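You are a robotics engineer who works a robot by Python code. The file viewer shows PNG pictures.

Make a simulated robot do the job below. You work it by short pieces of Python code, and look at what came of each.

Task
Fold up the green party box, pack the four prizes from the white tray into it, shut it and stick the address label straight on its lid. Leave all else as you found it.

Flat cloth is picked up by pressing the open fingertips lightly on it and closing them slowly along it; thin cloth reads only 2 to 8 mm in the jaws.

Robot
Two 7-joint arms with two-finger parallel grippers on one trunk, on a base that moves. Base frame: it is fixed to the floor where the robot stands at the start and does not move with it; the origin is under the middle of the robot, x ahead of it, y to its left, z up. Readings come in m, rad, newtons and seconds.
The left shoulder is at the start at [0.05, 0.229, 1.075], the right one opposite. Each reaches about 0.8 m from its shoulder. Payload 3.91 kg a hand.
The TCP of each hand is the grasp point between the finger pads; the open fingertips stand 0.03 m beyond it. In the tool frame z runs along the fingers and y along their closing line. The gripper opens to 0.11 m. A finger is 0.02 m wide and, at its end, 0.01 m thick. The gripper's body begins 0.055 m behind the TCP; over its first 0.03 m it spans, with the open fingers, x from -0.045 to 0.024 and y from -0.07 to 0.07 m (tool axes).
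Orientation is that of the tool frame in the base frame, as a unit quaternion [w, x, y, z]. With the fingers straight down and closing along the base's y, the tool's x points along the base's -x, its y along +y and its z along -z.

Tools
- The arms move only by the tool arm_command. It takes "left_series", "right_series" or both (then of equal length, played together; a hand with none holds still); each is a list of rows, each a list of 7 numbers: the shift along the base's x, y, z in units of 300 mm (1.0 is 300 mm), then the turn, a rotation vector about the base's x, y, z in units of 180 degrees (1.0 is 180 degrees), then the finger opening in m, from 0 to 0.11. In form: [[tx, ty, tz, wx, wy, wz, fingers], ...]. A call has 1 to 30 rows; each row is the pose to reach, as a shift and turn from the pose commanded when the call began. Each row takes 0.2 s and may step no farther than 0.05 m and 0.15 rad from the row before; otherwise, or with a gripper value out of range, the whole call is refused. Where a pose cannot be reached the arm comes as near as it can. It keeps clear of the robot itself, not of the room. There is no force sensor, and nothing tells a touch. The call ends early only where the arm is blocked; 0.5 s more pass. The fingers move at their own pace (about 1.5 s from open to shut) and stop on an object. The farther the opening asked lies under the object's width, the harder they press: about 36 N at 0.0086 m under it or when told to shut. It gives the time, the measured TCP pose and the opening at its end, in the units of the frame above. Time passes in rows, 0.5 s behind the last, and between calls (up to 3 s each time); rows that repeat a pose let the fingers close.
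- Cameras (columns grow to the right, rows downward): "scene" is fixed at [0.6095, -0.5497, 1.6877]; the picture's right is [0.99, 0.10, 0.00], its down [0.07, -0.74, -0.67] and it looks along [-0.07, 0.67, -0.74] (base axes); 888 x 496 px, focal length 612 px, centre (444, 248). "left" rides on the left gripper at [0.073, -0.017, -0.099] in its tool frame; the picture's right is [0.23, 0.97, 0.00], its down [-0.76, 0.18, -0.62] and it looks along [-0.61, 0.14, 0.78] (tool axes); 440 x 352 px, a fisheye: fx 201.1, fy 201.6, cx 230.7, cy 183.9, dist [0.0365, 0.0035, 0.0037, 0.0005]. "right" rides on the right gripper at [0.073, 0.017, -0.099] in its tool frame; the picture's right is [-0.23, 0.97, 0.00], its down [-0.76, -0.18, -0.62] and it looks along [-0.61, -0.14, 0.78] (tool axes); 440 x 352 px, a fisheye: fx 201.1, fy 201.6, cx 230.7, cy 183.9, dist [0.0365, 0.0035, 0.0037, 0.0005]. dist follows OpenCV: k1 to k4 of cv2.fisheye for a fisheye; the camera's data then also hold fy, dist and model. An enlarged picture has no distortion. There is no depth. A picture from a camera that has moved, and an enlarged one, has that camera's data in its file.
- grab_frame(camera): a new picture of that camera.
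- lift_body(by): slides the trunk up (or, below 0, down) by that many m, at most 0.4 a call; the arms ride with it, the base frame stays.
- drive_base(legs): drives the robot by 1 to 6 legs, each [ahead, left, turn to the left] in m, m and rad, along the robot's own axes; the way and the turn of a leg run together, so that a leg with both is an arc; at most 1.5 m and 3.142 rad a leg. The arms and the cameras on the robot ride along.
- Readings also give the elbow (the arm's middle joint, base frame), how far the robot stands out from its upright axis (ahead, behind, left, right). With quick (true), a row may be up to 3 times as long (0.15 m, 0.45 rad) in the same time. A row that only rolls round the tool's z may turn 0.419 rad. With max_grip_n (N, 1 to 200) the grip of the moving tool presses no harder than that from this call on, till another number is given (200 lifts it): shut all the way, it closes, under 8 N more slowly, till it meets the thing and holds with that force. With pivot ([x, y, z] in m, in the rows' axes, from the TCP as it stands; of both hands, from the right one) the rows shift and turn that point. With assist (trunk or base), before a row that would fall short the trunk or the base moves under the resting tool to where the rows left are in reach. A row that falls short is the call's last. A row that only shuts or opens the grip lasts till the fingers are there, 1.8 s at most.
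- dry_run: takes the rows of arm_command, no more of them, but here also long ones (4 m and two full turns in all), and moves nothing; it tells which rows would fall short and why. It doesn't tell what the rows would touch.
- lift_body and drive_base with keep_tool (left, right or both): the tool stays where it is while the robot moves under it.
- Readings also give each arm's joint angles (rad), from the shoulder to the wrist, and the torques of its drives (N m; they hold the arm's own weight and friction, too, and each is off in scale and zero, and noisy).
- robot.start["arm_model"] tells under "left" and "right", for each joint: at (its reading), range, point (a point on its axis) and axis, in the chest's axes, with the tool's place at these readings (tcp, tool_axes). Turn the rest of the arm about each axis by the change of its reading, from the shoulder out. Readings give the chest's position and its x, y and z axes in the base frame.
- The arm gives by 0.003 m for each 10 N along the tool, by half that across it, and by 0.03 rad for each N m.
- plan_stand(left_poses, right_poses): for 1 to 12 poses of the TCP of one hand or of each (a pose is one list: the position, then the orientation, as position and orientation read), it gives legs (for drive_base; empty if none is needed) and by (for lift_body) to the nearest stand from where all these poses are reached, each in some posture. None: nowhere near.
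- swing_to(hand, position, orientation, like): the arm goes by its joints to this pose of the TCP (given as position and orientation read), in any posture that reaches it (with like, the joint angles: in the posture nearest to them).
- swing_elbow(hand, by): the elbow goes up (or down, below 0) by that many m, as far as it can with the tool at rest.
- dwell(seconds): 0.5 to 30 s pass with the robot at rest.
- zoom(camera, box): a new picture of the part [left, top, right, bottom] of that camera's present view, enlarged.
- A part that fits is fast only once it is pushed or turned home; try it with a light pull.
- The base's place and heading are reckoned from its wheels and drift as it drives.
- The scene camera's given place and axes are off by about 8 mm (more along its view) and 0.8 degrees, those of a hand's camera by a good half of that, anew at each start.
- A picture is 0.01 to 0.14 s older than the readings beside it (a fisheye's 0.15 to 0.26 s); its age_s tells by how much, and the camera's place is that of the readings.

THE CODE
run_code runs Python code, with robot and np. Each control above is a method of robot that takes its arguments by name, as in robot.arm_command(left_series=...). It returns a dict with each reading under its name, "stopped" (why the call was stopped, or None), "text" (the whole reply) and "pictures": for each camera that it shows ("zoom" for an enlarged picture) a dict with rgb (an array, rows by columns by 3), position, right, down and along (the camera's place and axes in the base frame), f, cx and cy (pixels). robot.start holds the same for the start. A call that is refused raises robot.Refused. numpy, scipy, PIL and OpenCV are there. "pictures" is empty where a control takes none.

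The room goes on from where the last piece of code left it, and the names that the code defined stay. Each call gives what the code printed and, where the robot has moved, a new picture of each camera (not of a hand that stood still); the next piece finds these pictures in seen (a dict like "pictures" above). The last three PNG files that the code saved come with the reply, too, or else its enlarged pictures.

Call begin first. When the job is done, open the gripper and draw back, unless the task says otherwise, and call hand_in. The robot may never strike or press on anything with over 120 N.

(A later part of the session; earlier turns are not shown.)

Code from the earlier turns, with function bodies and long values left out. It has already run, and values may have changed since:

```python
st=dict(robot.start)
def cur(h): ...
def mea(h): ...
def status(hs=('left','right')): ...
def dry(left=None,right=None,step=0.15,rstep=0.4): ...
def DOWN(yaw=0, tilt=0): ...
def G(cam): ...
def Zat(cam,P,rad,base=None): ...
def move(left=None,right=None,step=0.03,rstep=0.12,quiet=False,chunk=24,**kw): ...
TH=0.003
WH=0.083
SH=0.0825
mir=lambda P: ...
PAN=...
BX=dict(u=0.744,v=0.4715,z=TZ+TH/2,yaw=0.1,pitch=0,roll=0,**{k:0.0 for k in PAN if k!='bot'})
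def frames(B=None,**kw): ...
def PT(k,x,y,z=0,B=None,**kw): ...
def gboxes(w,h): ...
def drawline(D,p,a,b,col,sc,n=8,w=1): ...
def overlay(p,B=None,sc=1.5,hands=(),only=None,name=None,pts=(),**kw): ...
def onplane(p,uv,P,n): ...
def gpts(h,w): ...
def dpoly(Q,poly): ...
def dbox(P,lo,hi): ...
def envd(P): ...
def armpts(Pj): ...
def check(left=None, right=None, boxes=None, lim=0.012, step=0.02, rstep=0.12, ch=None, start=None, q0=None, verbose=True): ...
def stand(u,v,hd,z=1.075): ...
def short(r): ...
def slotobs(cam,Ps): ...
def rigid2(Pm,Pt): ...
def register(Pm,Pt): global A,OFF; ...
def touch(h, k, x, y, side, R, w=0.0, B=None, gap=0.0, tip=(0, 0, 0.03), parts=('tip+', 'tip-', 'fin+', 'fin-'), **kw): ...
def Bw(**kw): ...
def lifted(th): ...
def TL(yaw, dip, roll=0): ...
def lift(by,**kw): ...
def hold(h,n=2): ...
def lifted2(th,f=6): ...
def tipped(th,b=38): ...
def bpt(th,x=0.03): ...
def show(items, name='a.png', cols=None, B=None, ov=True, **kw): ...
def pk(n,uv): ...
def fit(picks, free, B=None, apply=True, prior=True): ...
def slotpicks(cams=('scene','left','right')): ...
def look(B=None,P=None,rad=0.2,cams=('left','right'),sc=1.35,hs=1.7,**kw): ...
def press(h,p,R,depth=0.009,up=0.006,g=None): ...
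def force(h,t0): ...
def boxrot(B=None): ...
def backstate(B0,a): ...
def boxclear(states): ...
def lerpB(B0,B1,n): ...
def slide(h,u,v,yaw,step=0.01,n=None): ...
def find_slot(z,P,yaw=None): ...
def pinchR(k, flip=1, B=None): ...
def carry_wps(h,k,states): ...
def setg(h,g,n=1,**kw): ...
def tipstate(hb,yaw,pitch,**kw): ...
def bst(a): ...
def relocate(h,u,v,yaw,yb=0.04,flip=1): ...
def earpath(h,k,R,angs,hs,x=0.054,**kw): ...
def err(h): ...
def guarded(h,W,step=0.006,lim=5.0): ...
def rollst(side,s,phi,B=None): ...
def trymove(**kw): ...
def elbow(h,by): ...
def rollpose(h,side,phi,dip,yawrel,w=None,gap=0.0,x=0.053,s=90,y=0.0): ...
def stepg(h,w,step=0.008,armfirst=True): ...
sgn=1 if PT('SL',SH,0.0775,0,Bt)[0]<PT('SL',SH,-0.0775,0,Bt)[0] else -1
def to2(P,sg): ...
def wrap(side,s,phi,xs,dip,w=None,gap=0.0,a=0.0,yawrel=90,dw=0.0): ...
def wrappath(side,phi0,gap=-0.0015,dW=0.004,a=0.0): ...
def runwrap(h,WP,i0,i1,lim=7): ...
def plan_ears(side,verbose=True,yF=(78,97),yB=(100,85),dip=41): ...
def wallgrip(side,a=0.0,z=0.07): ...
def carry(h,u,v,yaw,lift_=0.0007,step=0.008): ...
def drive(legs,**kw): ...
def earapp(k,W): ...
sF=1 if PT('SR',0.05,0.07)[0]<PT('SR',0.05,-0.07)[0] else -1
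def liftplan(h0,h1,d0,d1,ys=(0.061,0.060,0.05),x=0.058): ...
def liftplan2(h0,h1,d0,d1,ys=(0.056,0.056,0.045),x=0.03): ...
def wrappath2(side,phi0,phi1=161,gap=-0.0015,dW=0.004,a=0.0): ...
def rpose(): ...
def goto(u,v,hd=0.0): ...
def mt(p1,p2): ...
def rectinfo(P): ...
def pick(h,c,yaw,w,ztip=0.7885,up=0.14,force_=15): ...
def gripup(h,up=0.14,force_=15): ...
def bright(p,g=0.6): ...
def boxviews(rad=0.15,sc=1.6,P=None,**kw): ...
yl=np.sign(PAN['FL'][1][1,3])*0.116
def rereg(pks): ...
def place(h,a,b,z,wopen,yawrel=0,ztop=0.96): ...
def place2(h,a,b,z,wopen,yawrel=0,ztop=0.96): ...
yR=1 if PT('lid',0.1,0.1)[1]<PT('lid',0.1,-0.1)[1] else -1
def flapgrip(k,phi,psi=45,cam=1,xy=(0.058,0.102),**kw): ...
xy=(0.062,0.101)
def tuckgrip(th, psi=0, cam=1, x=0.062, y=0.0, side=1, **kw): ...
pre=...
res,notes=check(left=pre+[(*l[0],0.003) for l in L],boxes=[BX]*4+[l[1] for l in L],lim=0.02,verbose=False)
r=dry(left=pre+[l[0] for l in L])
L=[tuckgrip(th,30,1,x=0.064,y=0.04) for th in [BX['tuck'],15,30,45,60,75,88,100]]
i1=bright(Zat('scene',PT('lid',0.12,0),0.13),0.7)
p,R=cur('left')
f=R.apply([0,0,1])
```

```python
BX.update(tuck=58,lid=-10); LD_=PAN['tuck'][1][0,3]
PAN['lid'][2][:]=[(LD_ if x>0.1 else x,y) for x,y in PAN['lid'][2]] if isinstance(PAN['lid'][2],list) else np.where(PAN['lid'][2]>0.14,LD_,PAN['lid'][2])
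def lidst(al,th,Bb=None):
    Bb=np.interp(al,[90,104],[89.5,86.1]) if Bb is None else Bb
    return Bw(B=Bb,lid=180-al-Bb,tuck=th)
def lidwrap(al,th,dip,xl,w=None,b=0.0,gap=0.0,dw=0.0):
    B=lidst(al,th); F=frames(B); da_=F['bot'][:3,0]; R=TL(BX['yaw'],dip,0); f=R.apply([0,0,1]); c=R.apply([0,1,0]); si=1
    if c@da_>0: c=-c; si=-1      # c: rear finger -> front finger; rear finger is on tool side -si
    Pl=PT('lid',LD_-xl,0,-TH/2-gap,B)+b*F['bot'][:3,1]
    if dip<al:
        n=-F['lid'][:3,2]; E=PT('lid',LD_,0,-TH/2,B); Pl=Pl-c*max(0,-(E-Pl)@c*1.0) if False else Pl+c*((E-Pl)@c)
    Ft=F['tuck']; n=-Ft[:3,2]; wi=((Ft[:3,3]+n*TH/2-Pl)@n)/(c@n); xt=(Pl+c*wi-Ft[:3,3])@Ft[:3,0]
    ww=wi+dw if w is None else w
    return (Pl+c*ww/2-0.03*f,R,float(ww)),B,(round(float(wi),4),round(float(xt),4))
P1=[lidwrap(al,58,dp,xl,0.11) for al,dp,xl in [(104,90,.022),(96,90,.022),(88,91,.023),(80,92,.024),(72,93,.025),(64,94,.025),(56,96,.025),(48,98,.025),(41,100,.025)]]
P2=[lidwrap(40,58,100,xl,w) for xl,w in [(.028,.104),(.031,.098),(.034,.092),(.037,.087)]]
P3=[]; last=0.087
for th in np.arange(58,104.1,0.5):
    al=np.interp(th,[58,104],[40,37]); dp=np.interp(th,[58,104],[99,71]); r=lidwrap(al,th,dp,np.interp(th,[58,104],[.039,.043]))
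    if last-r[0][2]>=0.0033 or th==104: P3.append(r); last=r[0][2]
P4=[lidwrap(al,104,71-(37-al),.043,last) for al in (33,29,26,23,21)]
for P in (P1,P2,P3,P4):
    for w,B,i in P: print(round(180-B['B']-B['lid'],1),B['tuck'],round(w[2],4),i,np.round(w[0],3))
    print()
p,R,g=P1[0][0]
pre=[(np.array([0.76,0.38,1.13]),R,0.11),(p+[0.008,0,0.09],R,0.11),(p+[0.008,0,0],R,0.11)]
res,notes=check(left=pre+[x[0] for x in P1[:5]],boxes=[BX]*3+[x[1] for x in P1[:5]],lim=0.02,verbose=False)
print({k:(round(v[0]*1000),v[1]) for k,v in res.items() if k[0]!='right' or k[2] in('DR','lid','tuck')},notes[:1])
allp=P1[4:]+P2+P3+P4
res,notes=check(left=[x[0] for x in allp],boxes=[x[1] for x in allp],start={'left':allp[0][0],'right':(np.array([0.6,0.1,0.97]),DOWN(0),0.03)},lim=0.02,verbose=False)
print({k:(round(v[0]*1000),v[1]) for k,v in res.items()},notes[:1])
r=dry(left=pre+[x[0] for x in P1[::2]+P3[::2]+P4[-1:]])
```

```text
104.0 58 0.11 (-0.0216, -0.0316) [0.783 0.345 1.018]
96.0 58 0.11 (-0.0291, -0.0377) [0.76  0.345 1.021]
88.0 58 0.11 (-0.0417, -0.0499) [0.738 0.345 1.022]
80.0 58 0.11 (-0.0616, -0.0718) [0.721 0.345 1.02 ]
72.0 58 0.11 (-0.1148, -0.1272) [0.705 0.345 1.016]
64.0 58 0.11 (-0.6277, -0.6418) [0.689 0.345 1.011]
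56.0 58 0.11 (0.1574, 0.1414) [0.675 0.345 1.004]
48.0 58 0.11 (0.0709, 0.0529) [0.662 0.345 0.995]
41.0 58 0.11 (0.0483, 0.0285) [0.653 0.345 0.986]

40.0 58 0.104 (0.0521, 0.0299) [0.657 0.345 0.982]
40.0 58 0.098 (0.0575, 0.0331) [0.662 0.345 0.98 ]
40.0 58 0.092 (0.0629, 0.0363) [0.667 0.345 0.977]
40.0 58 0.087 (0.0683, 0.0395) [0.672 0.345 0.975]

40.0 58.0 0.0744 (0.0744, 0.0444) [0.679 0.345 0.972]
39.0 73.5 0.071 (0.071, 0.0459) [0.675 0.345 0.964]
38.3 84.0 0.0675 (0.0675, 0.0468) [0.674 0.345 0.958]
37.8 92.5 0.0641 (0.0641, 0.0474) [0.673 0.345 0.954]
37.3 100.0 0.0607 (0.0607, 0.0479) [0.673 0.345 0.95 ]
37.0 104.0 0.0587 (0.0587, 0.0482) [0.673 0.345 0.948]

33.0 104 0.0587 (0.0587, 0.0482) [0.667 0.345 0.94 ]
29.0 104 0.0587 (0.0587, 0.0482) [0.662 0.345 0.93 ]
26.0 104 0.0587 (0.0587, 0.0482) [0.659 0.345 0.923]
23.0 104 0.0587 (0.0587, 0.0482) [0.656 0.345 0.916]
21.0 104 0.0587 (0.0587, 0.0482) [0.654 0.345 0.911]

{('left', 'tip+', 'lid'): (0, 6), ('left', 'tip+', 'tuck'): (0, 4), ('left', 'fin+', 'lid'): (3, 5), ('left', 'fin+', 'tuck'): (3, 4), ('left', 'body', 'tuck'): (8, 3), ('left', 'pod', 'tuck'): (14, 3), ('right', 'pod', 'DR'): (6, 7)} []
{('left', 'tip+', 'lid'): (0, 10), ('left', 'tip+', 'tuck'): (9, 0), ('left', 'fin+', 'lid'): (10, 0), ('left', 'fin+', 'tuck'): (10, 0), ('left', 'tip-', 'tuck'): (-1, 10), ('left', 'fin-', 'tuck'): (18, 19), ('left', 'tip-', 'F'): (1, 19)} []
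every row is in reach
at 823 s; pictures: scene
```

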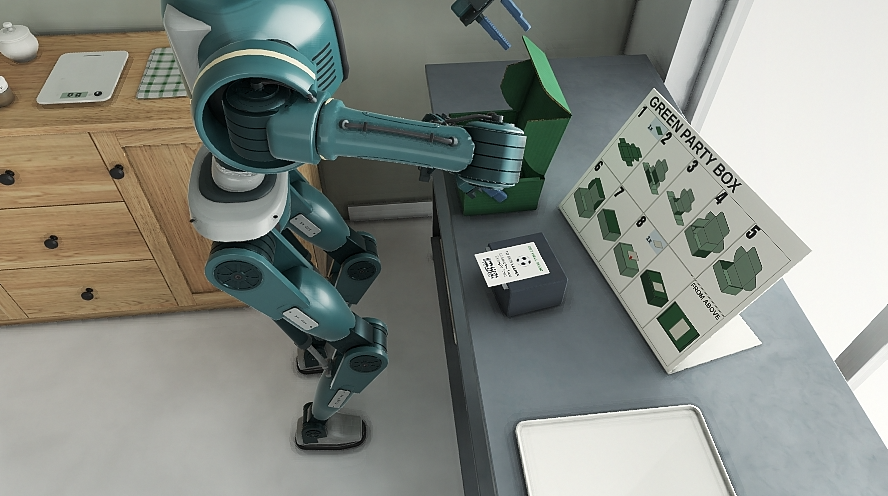

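```python
move(left=pre[:2],step=0.02); move(left=pre[2:],step=0.012)
ok=guarded('left',[x[0] for x in P1[:4]],step=0.008,lim=7); BX.update(P1[3][1]); status()
def sv(P=None,rad=0.14,only=('DL','DR','lid','tuck','SR','F','B')):
    show([(bright(Zat('scene',PT('bot',0,0,0.12) if P is None else P,rad),0.7),1.3)],'a.png',only=list(only))
sv(); show([(bright(G('left')),2)],'b.png',only=['DL','lid','tuck','F','IL'])
```

```text
left pos [0.7909 0.3438 1.1096] err mm [-0.6 -1.2  1.8] rot err [-0.1  0.1 -0.2] w 0.1099 q [ 1.83  0.3  -1.61  1.29  1.81 -1.68 -0.59] elb [0.61 0.58 1.26]
left pos [0.7913 0.3444 1.0175] err mm [-0.2 -0.6 -0.3] rot err [-0.2  0.  -0.1] w 0.1099 q [ 1.7   0.32 -1.69  1.36  1.71 -1.52 -0.56] elb [0.61 0.59 1.22]
0.7 2.6 2.9 2.0 
left pos [0.7211 0.3459 1.0222] err mm [-0.1  0.9  1.8] rot err [ 0.2 -0.2 -0.1] w 0.11 q [ 1.74  0.42 -1.69  1.66  1.75 -1.52 -0.36] elb [0.61 0.62 1.23]
right pos [0.7018 0.2303 0.8501] err mm [3.8 0.3 3.6] rot err [-0.1 -0.9  0. ] w 0.009 q [ 1.51  0.29 -2.17  2.    0.52 -1.34  2.11] elb [ 0.63 -0.02  1.15]
at 831 s; pictures: scene, left, a.png, b.png
```

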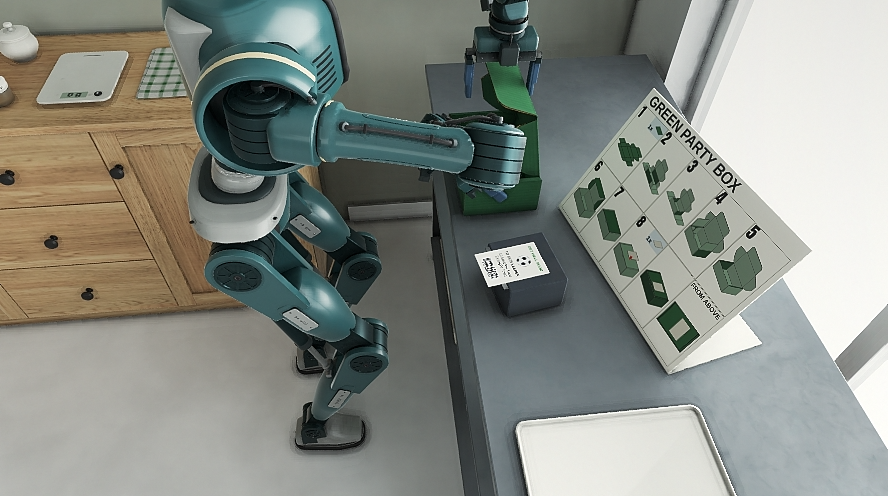

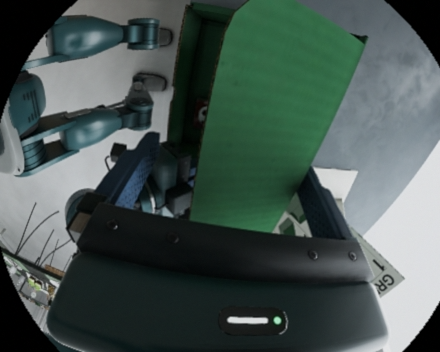

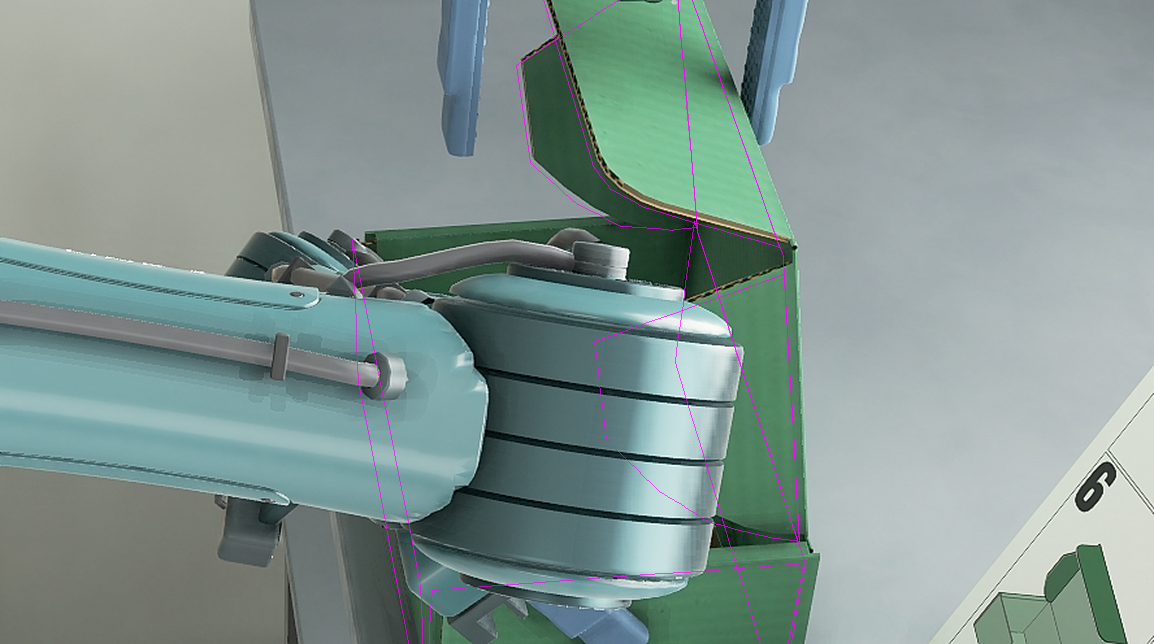

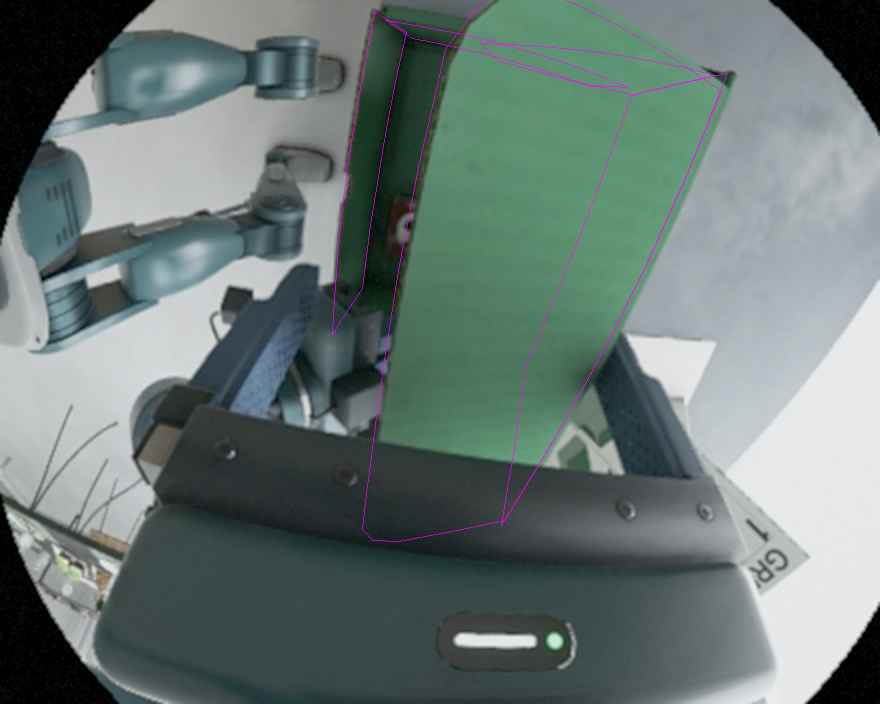

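```python
setg('right',0.035,1); p,R=cur('right'); fh=R.apply([0,0,1])
Wr=[(p-0.06*fh+[-0.01,0,0.008],R,0.035),(np.array([0.60,0.17,0.92]),R,0.035),(np.array([0.635,0.12,0.94]),DOWN(90,35),0.11)]
res,_=check(right=Wr,lim=0.02,verbose=False); print({k:(round(v[0]*1000),v[1]) for k,v in res.items() if k[0]!='left'}); r=dry(right=Wr); assert 'every row' in r['text']
move(right=Wr,step=0.015); hold('right',1)
def rv(rad=0.13,only=('DL','DR','lid','tuck','SR','F','B'),P=None,**kw):
    show([(bright(Zat('right',PT('bot',-0.02,-0.1,0.11) if P is None else P,rad)),1.7),(bright(G('left')),1.6)],'b.png',only=list(only),**kw)
rv()
```

```text
right pos [0.701  0.2297 0.8474] err mm [ 3.  -0.3  0.9] rot err [0.2 0.  0.1] w 0.035 q [ 1.5   0.3  -2.17  2.    0.52 -1.33  2.11] elb [ 0.62 -0.02  1.15]
{('right', 'tip+', 'FR'): (13, 1), ('right', 'tip+', 'BR'): (20, 0), ('right', 'tip+', 'SR'): (13, 1), ('right', 'tip+', 'TR'): (10, 1), ('right', 'tip+', 'IR'): (10, 1), ('right', 'fin+', 'FR'): (17, 0), ('right', 'fin+', 'SR'): (20, 0), ('right', 'fin+', 'TR'): (13, 0), ('right', 'fin+', 'IR'): (13, 0), ('right', 'tip-', 'FR'): (15, 0), ('right', 'tip-', 'BR'): (18, 0), ('right', 'tip-', 'SR'): (12, 0), ('right', 'tip-', 'TR'): (13, 0), ('right', 'tip-', 'IR'): (19, 0), ('right', 'fin-', 'FR'): (15, 0), ('right', 'fin-', 'SR'): (12, 0), ('right', 'fin-', 'TR'): (13, 0), ('right', 'fin-', 'IR'): (19, 0), ('right', 'tip+', 'F'): (14, 1)}
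right hand would fall short: row 3, 4, 5 (row 3: joint 4 at its end (1 is at the shoulder); short by 0.014 m and 0.332 rad; another posture of the arm reaches the last pose; with assist the robot looks for a place from which the rows are in reach)
Traceback (most recent call last):
  File "code171", line 3, in <module>
    res,_=check(right=Wr,lim=0.02,verbose=False); print({k:(round(v[0]*1000),v[1]) for k,v in res.items() if k[0]!='left'}); r=dry(right=Wr); assert 'every row' in r['text']
                                                                                                                                                     ^^^^^^^^^^^^^^^^^^^^^^^^
AssertionError
at 832 s; pictures: scene, right
```

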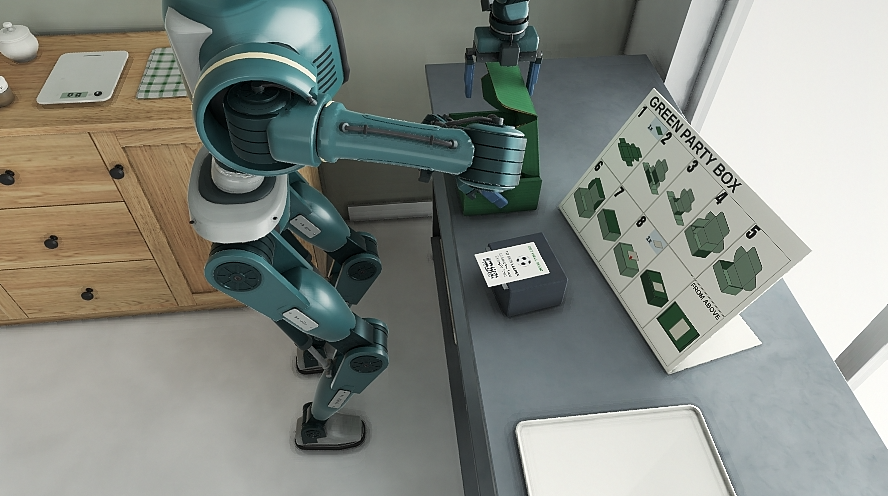

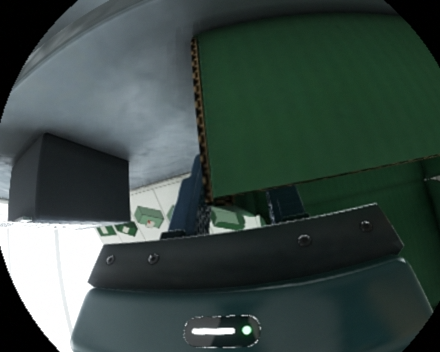

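```python
Wr=[(p-0.06*fh+[-0.008,0,0.008],R,0.035),(np.array([0.65,0.16,0.92]),DOWN(25,30),0.035),(np.array([0.645,0.13,0.94]),DOWN(90,25),0.11)]
res,_=check(right=Wr,lim=0.02,verbose=False); print({k:(round(v[0]*1000),v[1]) for k,v in res.items() if k[0]!='left'}); r=dry(right=Wr); assert 'every row' in r['text']
move(right=Wr,step=0.015); hold('right',1)
def rv(rad=0.13,only=('DL','DR','lid','tuck','SR','F','B'),P=None,**kw):
    show([(bright(Zat('right',PT('bot',-0.02,-0.1,0.11) if P is None else P,rad)),1.7),(bright(G('left')),1.6)],'b.png',only=list(only),**kw)
rv()
```

```text
{('right', 'tip+', 'FR'): (12, 1), ('right', 'tip+', 'BR'): (20, 0), ('right', 'tip+', 'SR'): (11, 1), ('right', 'tip+', 'TR'): (10, 1), ('right', 'tip+', 'IR'): (10, 1), ('right', 'fin+', 'FR'): (17, 0), ('right', 'fin+', 'SR'): (20, 0), ('right', 'fin+', 'TR'): (13, 0), ('right', 'fin+', 'IR'): (13, 0), ('right', 'tip-', 'FR'): (15, 0), ('right', 'tip-', 'BR'): (18, 0), ('right', 'tip-', 'SR'): (12, 0), ('right', 'tip-', 'TR'): (13, 0), ('right', 'tip-', 'IR'): (19, 0), ('right', 'fin-', 'FR'): (15, 0), ('right', 'fin-', 'SR'): (12, 0), ('right', 'fin-', 'TR'): (13, 0), ('right', 'fin-', 'IR'): (19, 0)}
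every row is in reach
right pos [0.6469 0.1292 0.941 ] err mm [ 1.9 -0.8  1. ] rot err [0.2 0.1 0. ] w 0.11 q [ 1.81  0.98 -2.13  2.13  1.74 -0.81 -0.57] elb [ 0.51 -0.2   1.22]
right pos [0.6472 0.1291 0.9414] err mm [ 2.2 -0.9  1.4] rot err [ 0.2  0.1 -0.1] w 0.11 q [ 1.81  0.98 -2.13  2.13  1.74 -0.81 -0.56] elb [ 0.51 -0.2   1.22]
at 837 s; pictures: scene, right, b.png
```

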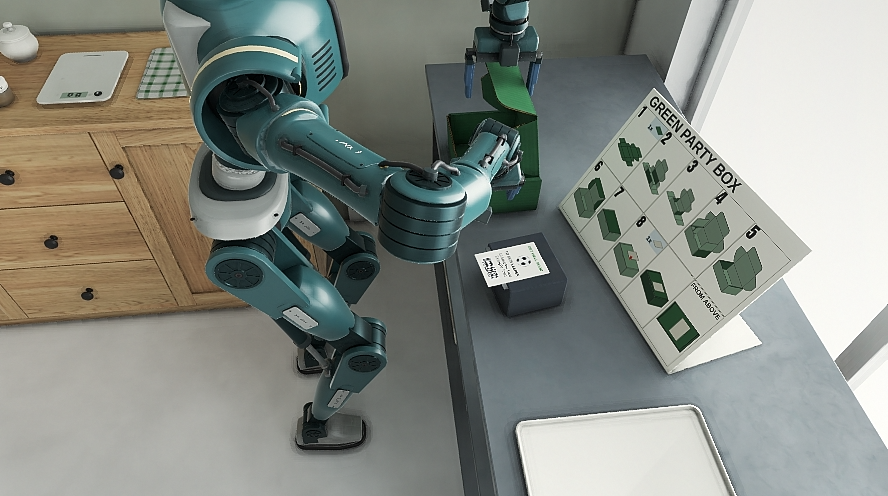

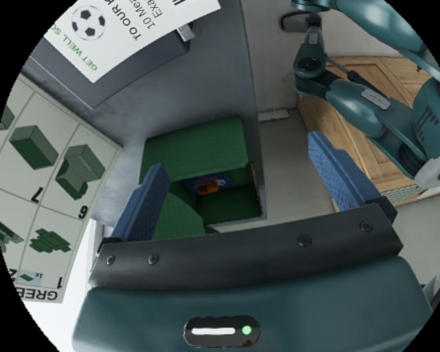

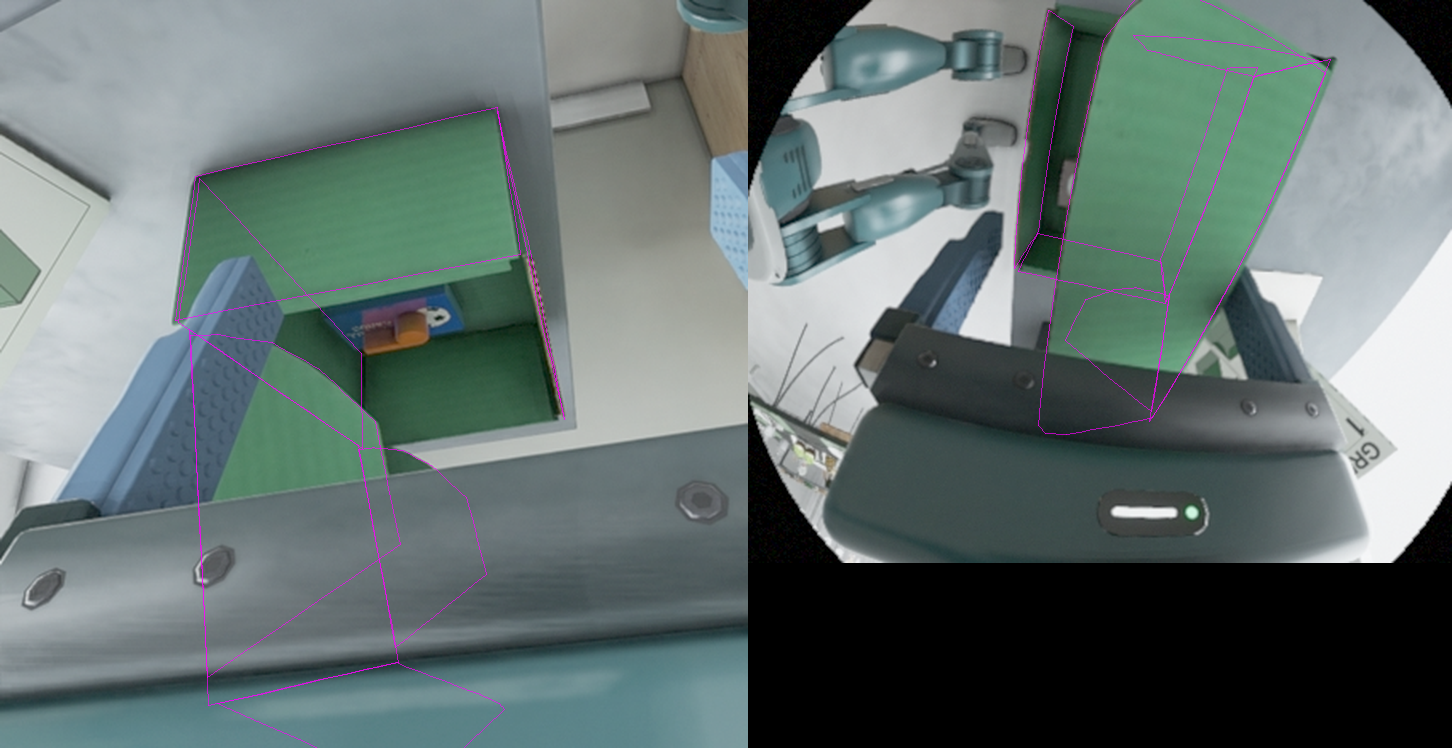

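```python
Wr=[(np.array([0.645,0.14,0.945]),DOWN(90,36),0.11)]
r=dry(right=Wr)
if 'every row' in r['text']: move(right=Wr,step=0.015,quiet=True)
ok=guarded('left',[x[0] for x in P1[4:8]],step=0.007,lim=6); BX.update(P1[7][1]); status(); rv()
```

```text
every row is in reach
1.6 2.4 2.4 2.7 
left pos [0.6634 0.3463 0.9974] err mm [1.  1.3 2.1] rot err [ 0.1 -0.2  0.1] w 0.11 q [ 1.67  0.46 -1.7   1.83  1.77 -1.5  -0.24] elb [0.6  0.63 1.21]
right pos [0.6471 0.1382 0.9473] err mm [ 2.1 -1.8  2.3] rot err [-0.   0.   0.1] w 0.11 q [ 1.72  1.06 -2.06  2.11  1.88 -0.7  -0.76] elb [ 0.5  -0.21  1.2 ]
at 843 s; pictures: scene, right, left, b.png
```

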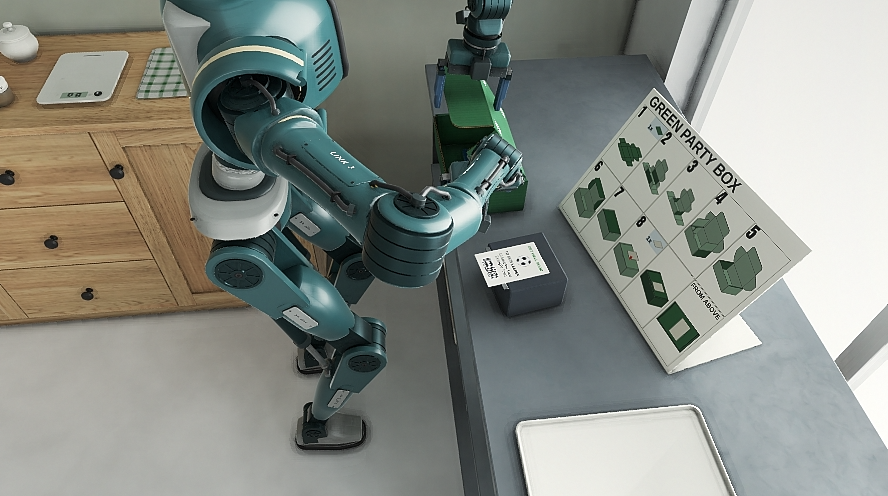

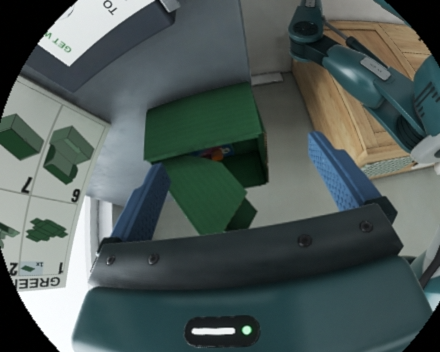

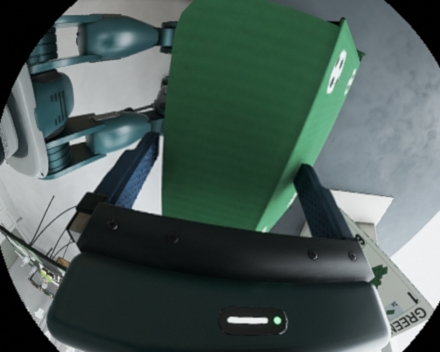

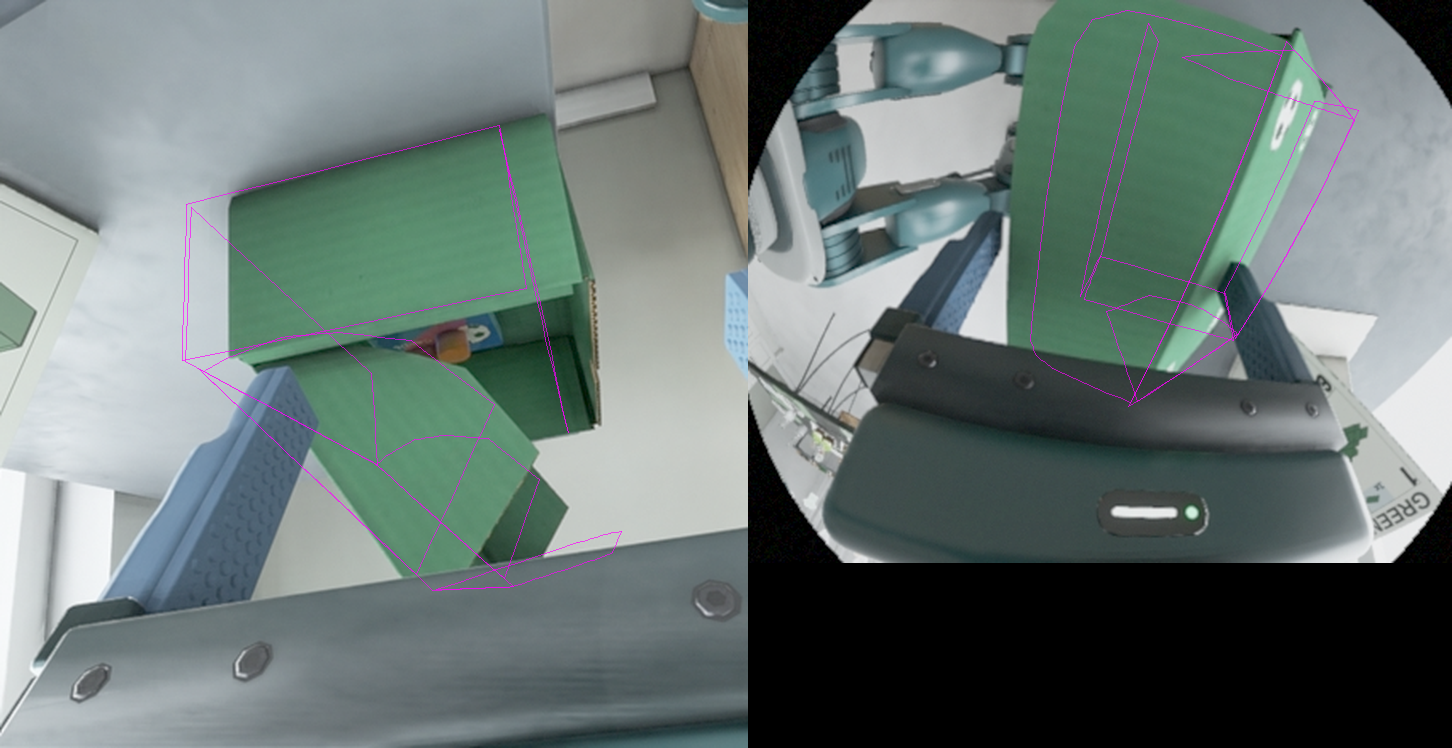

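```python
BX.update(u=0.696,lid=30,B=90)
fit([('b',(546,114),'SR',(0,sF*0.0775,-0.0015)),('b',(231,197),'SR',(0,-sF*0.0775,-0.0015)),('b',(229,357),'SR',(SH+0.0015,-sF*0.0775,-0.0015)),('b',(580,282),'SR',(SH+0.0015,sF*0.0775,-0.0015)),('b',(539,452),'DR',(0.074,0.117)),('b',(464,366),'DR',(0.074,0.066)),('b',(568,507),'DL',(0.074,-0.117)),('b',(592,280),'F',(WH,-yl)),('b',(1297,30),'lid',(LD_,-yR*0.1075,-0.0015))],'u v yaw lid F')
rv()
```

```text
{'u': 0.6942, 'v': 0.3472, 'yaw': 0.9, 'lid': 31.7, 'F': 86.7} [1.3, 0.3, 0.6, 1.0, 1.8, 1.4, 0.6, 0.0, 1.5]
at 843 s; pictures: b.png
```

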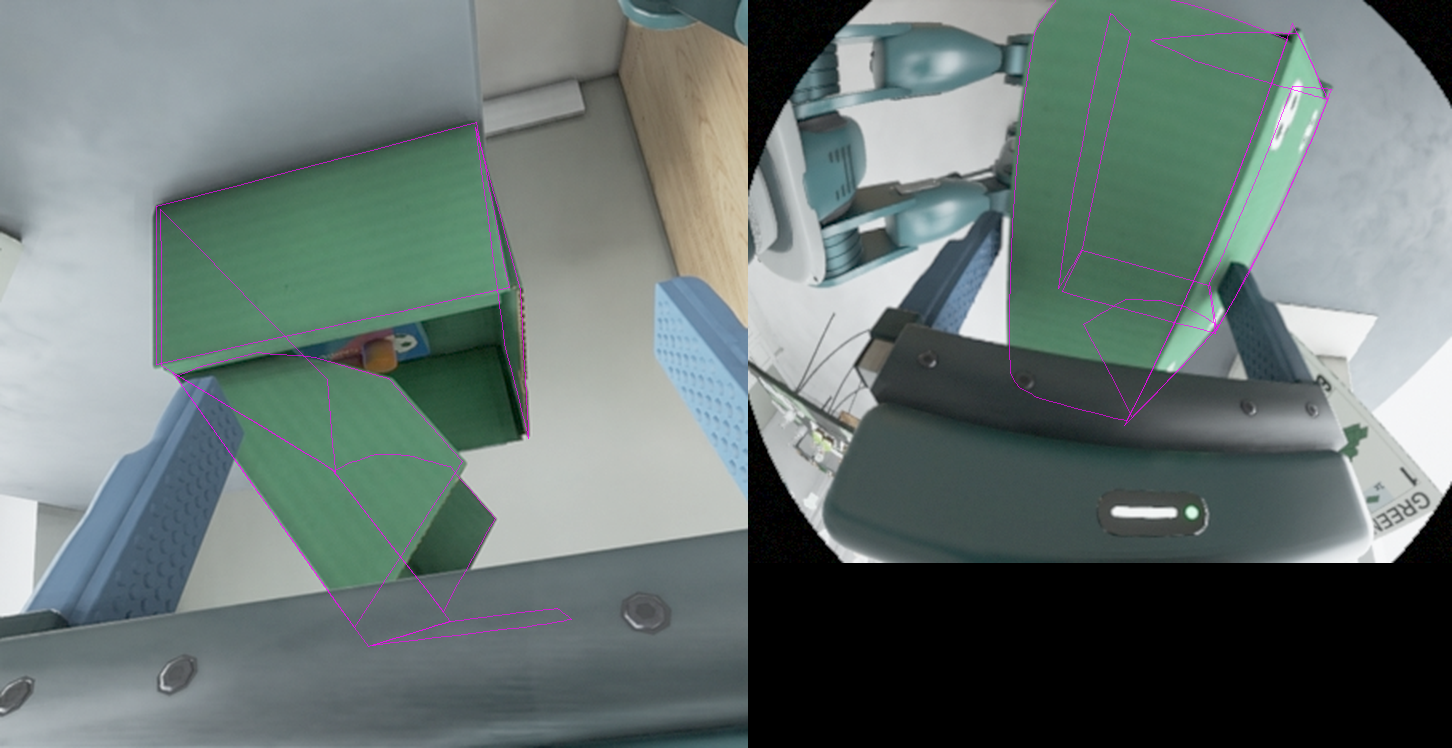

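```python
def lidang_for(u):
    # lid angle at which the resting left rear fingertip touches the lid, for a box at u
    p,R=mea('left'); w=st['left_grip_width']; P=min([p+R.apply([0,s*w/2,0.03]) for s in (1,-1)],key=lambda q:-q[0])
    best=min(np.arange(30,75,0.25),key=lambda al:abs(((P-frames(dict(lidst(al,58),u=u))['lid'][:3,3])@frames(dict(lidst(al,58),u=u))['lid'][:3,2])+TH/2)); return best
print(lidang_for(BX['u']),lidang_for(0.718))
for hd,dp in ((55,30),(65,35),(50,40)):
    R=TL(BX['yaw']+hd,dp,0); pt=touch('right','F',0.035,0.0,-1,R); da_=frames()['bot'][:3,0]
    pre=[(np.array([0.61,0.17,0.90]),DOWN(90,40),0.0),(pt-0.025*da_+[0,-0.08,0.02],R,0.0),(pt-0.012*da_,R,0.0)]
    W=[(pt+s*da_,R,0.0) for s in (0,0.012,0.024)]; Bs=[dict(lidst(lidang_for(BX['u']+s),58),u=BX['u']+s) for s in (0,0.012,0.024)]
    res,notes=check(right=pre+W,boxes=[BX]*3+Bs,lim=0.025,verbose=False); print(hd,dp,{k:(round(v[0]*1000),v[1]) for k,v in res.items() if k[0]!='left'},notes[:1]); r=dry(right=pre+W)
```

```text
58.25 49.0
55 30 {('right', 'tip+', 'F'): (0, 5), ('right', 'tip+', 'FR'): (13, 1), ('right', 'tip+', 'SR'): (16, 1), ('right', 'tip-', 'F'): (3, 5), ('right', 'tip-', 'FR'): (7, 1), ('right', 'tip-', 'SR'): (10, 1), ('right', 'tip-', 'TR'): (13, 1), ('right', 'tip+', 'TR'): (19, 1), ('right', 'tip-', 'IR'): (16, 1), ('right', 'tip+', 'IR'): (20, 1), ('right', 'fin-', 'F'): (15, 5), ('right', 'fin-', 'FR'): (25, 1), ('right', 'fin+', 'F'): (10, 5), ('right', 'pod', 'F'): (16, 5)} []
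every row is in reach
65 35 {('right', 'tip-', 'SR'): (10, 1), ('right', 'tip+', 'F'): (0, 5), ('right', 'tip+', 'FR'): (12, 1), ('right', 'tip+', 'SR'): (16, 1), ('right', 'tip+', 'TR'): (19, 1), ('right', 'tip-', 'F'): (3, 5), ('right', 'tip-', 'FR'): (7, 1), ('right', 'tip-', 'TR'): (13, 1), ('right', 'tip-', 'IR'): (16, 1), ('right', 'tip+', 'IR'): (20, 1), ('right', 'fin-', 'F'): (10, 5), ('right', 'fin-', 'FR'): (23, 1), ('right', 'fin-', 'SR'): (24, 1), ('right', 'fin+', 'F'): (6, 5), ('right', 'fin+', 'FR'): (24, 1), ('right', 'pod', 'F'): (1, 5), ('right', 'pod', 'FR'): (12, 3), ('right', 'pod', 'SR'): (17, 3), ('right', 'car+', 'F'): (19, 5), ('right', 'car-', 'F'): (23, 5), ('right', 'body', 'F'): (15, 5), ('right', 'pod', 'TR'): (18, 3), ('right', 'pod', 'IR'): (18, 3), ('right', 'body', 'tuck'): (12, 5)} []
every row is in reach
50 40 {('right', 'tip+', 'F'): (0, 5), ('right', 'tip+', 'FR'): (11, 1), ('right', 'tip+', 'SR'): (15, 1), ('right', 'tip-', 'F'): (5, 5), ('right', 'tip-', 'FR'): (7, 1), ('right', 'tip-', 'SR'): (9, 1), ('right', 'tip-', 'TR'): (12, 1), ('right', 'tip+', 'TR'): (18, 1), ('right', 'tip-', 'IR'): (16, 1), ('right', 'tip+', 'IR'): (19, 1), ('right', 'fin-', 'F'): (16, 5), ('right', 'fin+', 'F'): (9, 5), ('right', 'pod', 'F'): (23, 5), ('right', 'body', 'tuck'): (18, 5), ('hands', '', ''): (35, 5)} []
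every row is in reach
at 843 s; pictures: scene
```

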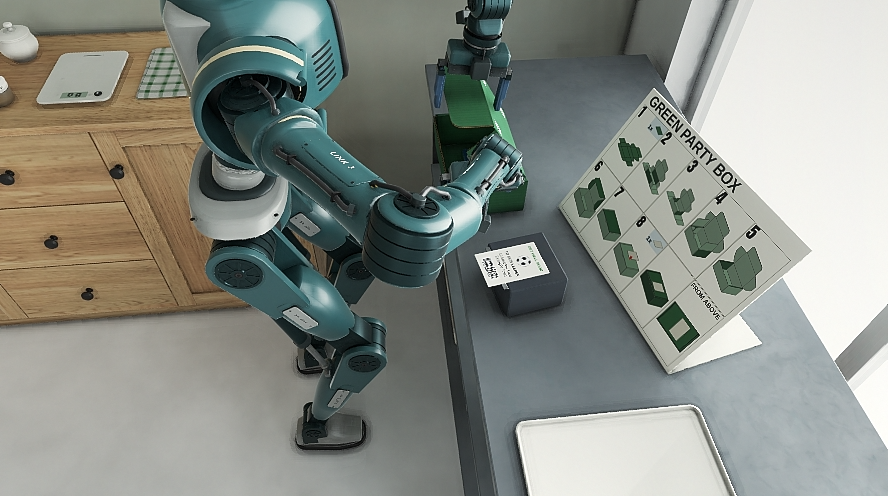

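```python
R=TL(BX['yaw']+55,26,0); pt=touch('right','F',0.028,0.0,-1,R)
pre=[(np.array([0.595,0.17,0.89]),DOWN(90,42),0.0),(pt-0.028*da_+[0,-0.08,0.02],R,0.0),(pt-0.010*da_,R,0.0)]
W=[(pt+s*da_,R,0.0) for s in (0,0.008,0.016,0.024)]; Bs=[dict(lidst(lidang_for(BX['u']+s),58),u=BX['u']+s) for s in (0,0.008,0.016,0.024)]
res,notes=check(right=pre+W+W[-1:],boxes=[BX]*3+Bs+[dict(lidst(40,58),u=0.718)],lim=0.025,verbose=False); print({k:(round(v[0]*1000),v[1]) for k,v in res.items() if k[0]!='left'},notes[:1]); r=dry(right=pre+W)
assert 'every row' in r['text'] and min(v[0] for k,v in res.items() if k[0]!='left' and k[2]!='F')>0.006
setg('right',0.0,1,quiet=True); move(right=pre,step=0.018)
ok=guarded('right',W,step=0.004,lim=6); BX.update(Bs[-1]); status()
sv(); show([(bright(G('right')),1.6),(bright(G('left')),1.6)],'b.png',only=['DL','DR','lid','tuck','F','SR'])
```

```text
{('right', 'tip-', 'F'): (3, 7), ('right', 'tip-', 'FR'): (16, 1), ('right', 'tip-', 'SR'): (19, 1), ('right', 'tip+', 'F'): (0, 7), ('right', 'tip+', 'FR'): (22, 1), ('right', 'tip-', 'TR'): (23, 1), ('right', 'body', 'disp'): (22, 1), ('right', 'tip-', 'IR'): (25, 1), ('right', 'fin+', 'F'): (10, 7), ('right', 'tip-', 'bot'): (19, 7), ('right', 'pod', 'F'): (14, 7), ('right', 'tip-', 'table'): (20, 5), ('right', 'fin-', 'F'): (15, 7), ('right', 'body', 'tuck'): (13, 7)} []
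every row is in reach
right pos [0.5809 0.3231 0.8222] err mm [ 3.1 -0.2  0.3] rot err [-0.3  0.1  0.2] w 0.0 q [-0.13  0.39 -0.83  2.05  0.25 -0.56  1.46] elb [ 0.3  -0.06  0.9 ]
3.2 1.7 2.4 1.3 
left pos [0.6637 0.346  0.9971] err mm [1.3 1.  1.8] rot err [ 0.2 -0.1 -0. ] w 0.11 q [ 1.68  0.46 -1.72  1.83  1.78 -1.49 -0.25] elb [0.6  0.63 1.22]
right pos [0.612  0.3246 0.8229] err mm [0.2 0.7 1. ] rot err [-0.1  0.1  0.3] w 0.0 q [-0.03  0.38 -0.84  1.98  0.33 -0.56  1.45] elb [ 0.33 -0.05  0.9 ]
at 854 s; pictures: scene, right, a.png, b.png
```

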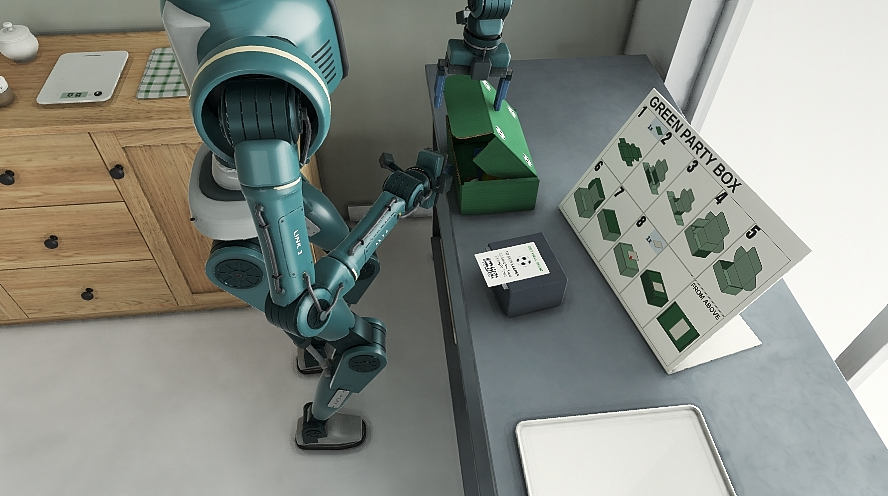

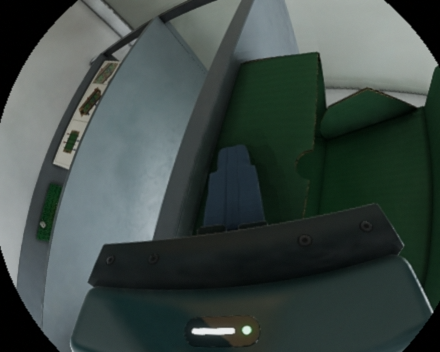

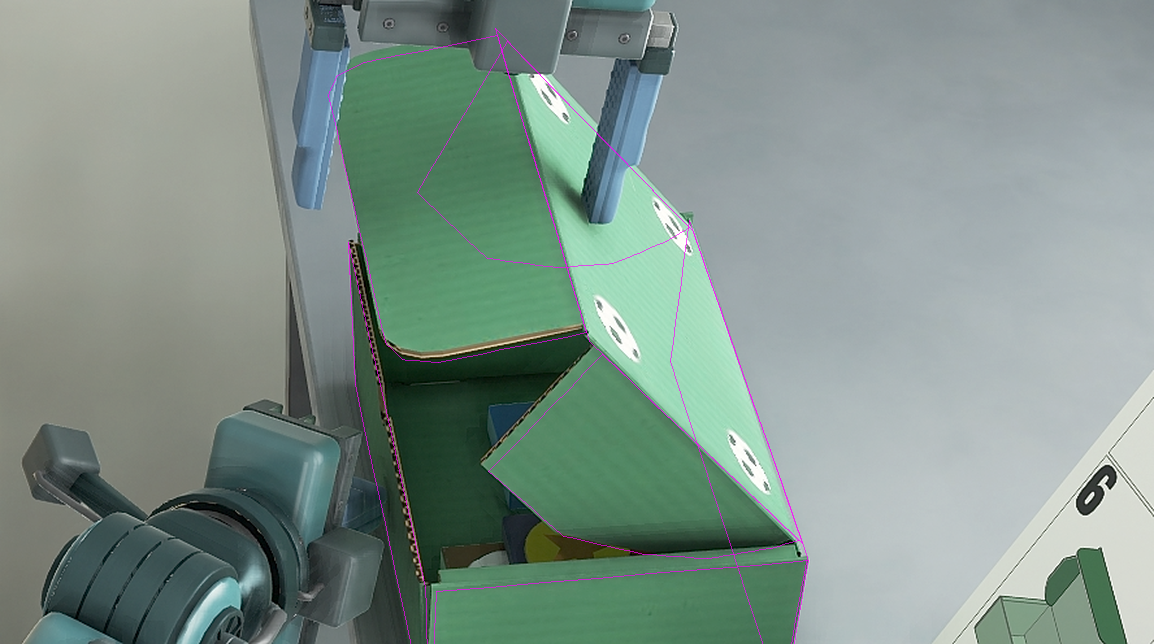

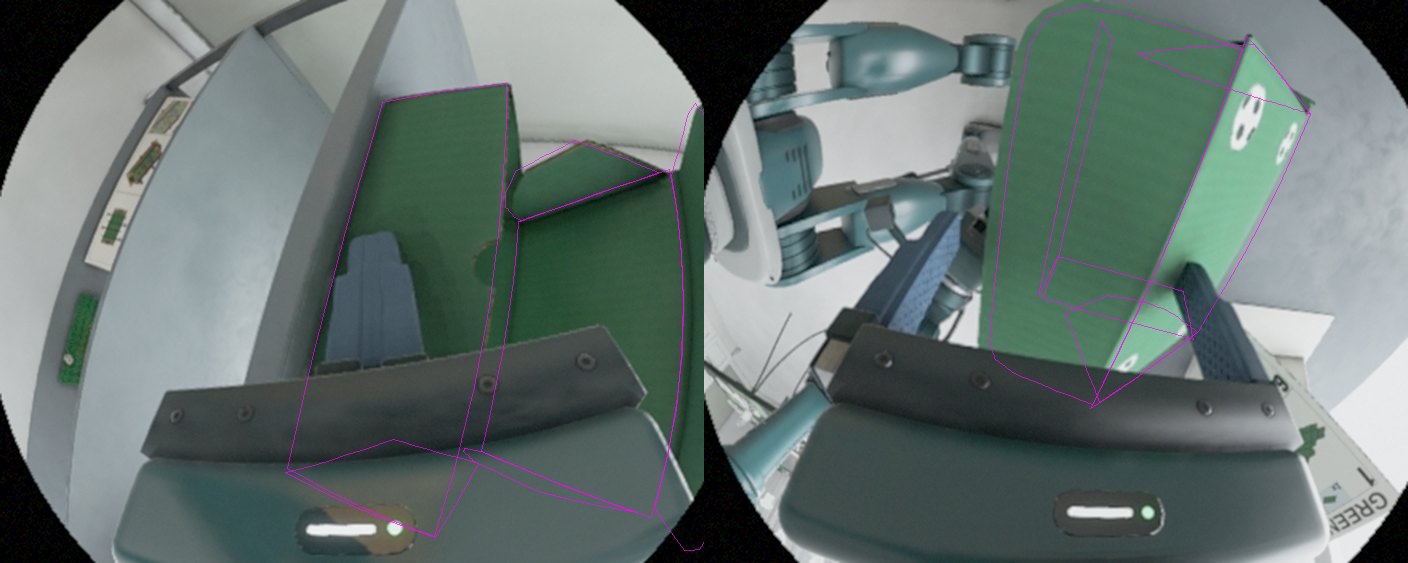

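```python
fit([('a',(352,241),'F',(WH,yl)),('a',(424,584),'F',(WH,-yl)),('a',(586,330),'lid',(LD_,yR*0.1075,-0.0015)),('b',(1249,36),'lid',(LD_,-yR*0.1075,-0.0015)),('b',(1313,103),'SL',(SH+0.0015,-sgn*0.0775,-0.0015)),('b',(385,101),'F',(0,yl)),('b',(510,85),'F',(WH,yl)),('a',(482,463),'DR',(0.074,0.117))],'u v yaw lid F')
def mkpaths():
    P1=[lidwrap(al,58,dp,xl,0.11) for al,dp,xl in [(45,99,.025),(41,100,.025)]]
    P2=[lidwrap(40,58,100,xl,w) for xl,w in [(.027,.104),(.030,.098),(.033,.092),(.035,.086),(.037,.080)]]
    P3=[]; last=0.080
    for th in np.arange(58,105.1,0.5):
        al=np.interp(th,[58,105],[40,37]); dp=np.interp(th,[58,105],[99,70.5]); r=lidwrap(al,th,dp,np.interp(th,[58,105],[.039,.043]))
        if last-r[0][2]>=0.0031: P3.append(r); last=r[0][2]; lt=th
        elif th-lt>=7: P3.append(lidwrap(al,th,dp,np.interp(th,[58,105],[.039,.043]),last)); lt=th
    return P1,P2,P3
P1,P2,P3=mkpaths()
for w,B,i in P3: print(round(180-B['B']-B['lid'],1),B['tuck'],round(w[2],4),i)
ok=guarded('left',[x[0] for x in P1+P2[:2]],step=0.005,lim=6); BX.update(P2[1][1]); status()
sv()
```

```text
{'u': 0.7145, 'v': 0.3472, 'yaw': 0.2, 'lid': 40.1, 'F': 89.7} [0.2, 0.7, 1.9, 1.8, 3.3, 2.3, 1.6, 1.2]
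40.0 58.0 0.0744 (0.0744, 0.0444)
39.6 65.0 0.0744 (0.0731, 0.045)
39.1 72.0 0.0744 (0.0713, 0.0457)
39.1 72.5 0.0712 (0.0712, 0.0457)
38.6 79.5 0.0712 (0.069, 0.0463)
38.4 82.5 0.068 (0.068, 0.0466)
38.0 89.5 0.068 (0.0653, 0.0471)
37.9 90.5 0.0648 (0.0648, 0.0472)
37.5 97.5 0.0617 (0.0617, 0.0476)
37.1 104.0 0.0585 (0.0585, 0.048)
2.0 2.9 1.1 1.7 
left pos [0.6579 0.3461 0.9817] err mm [ 0.2 -0.9  1.4] rot err [-0.2 -0.2  0.1] w 0.0979 q [ 1.65  0.47 -1.73  1.82  1.78 -1.48 -0.25] elb [0.6  0.63 1.21]
right pos [0.6123 0.3246 0.8227] err mm [0.6 0.8 0.8] rot err [-0.1  0.1  0.3] w 0.0 q [-0.03  0.38 -0.84  1.98  0.33 -0.56  1.45] elb [ 0.33 -0.05  0.9 ]
at 857 s; pictures: scene, left, a.png
```

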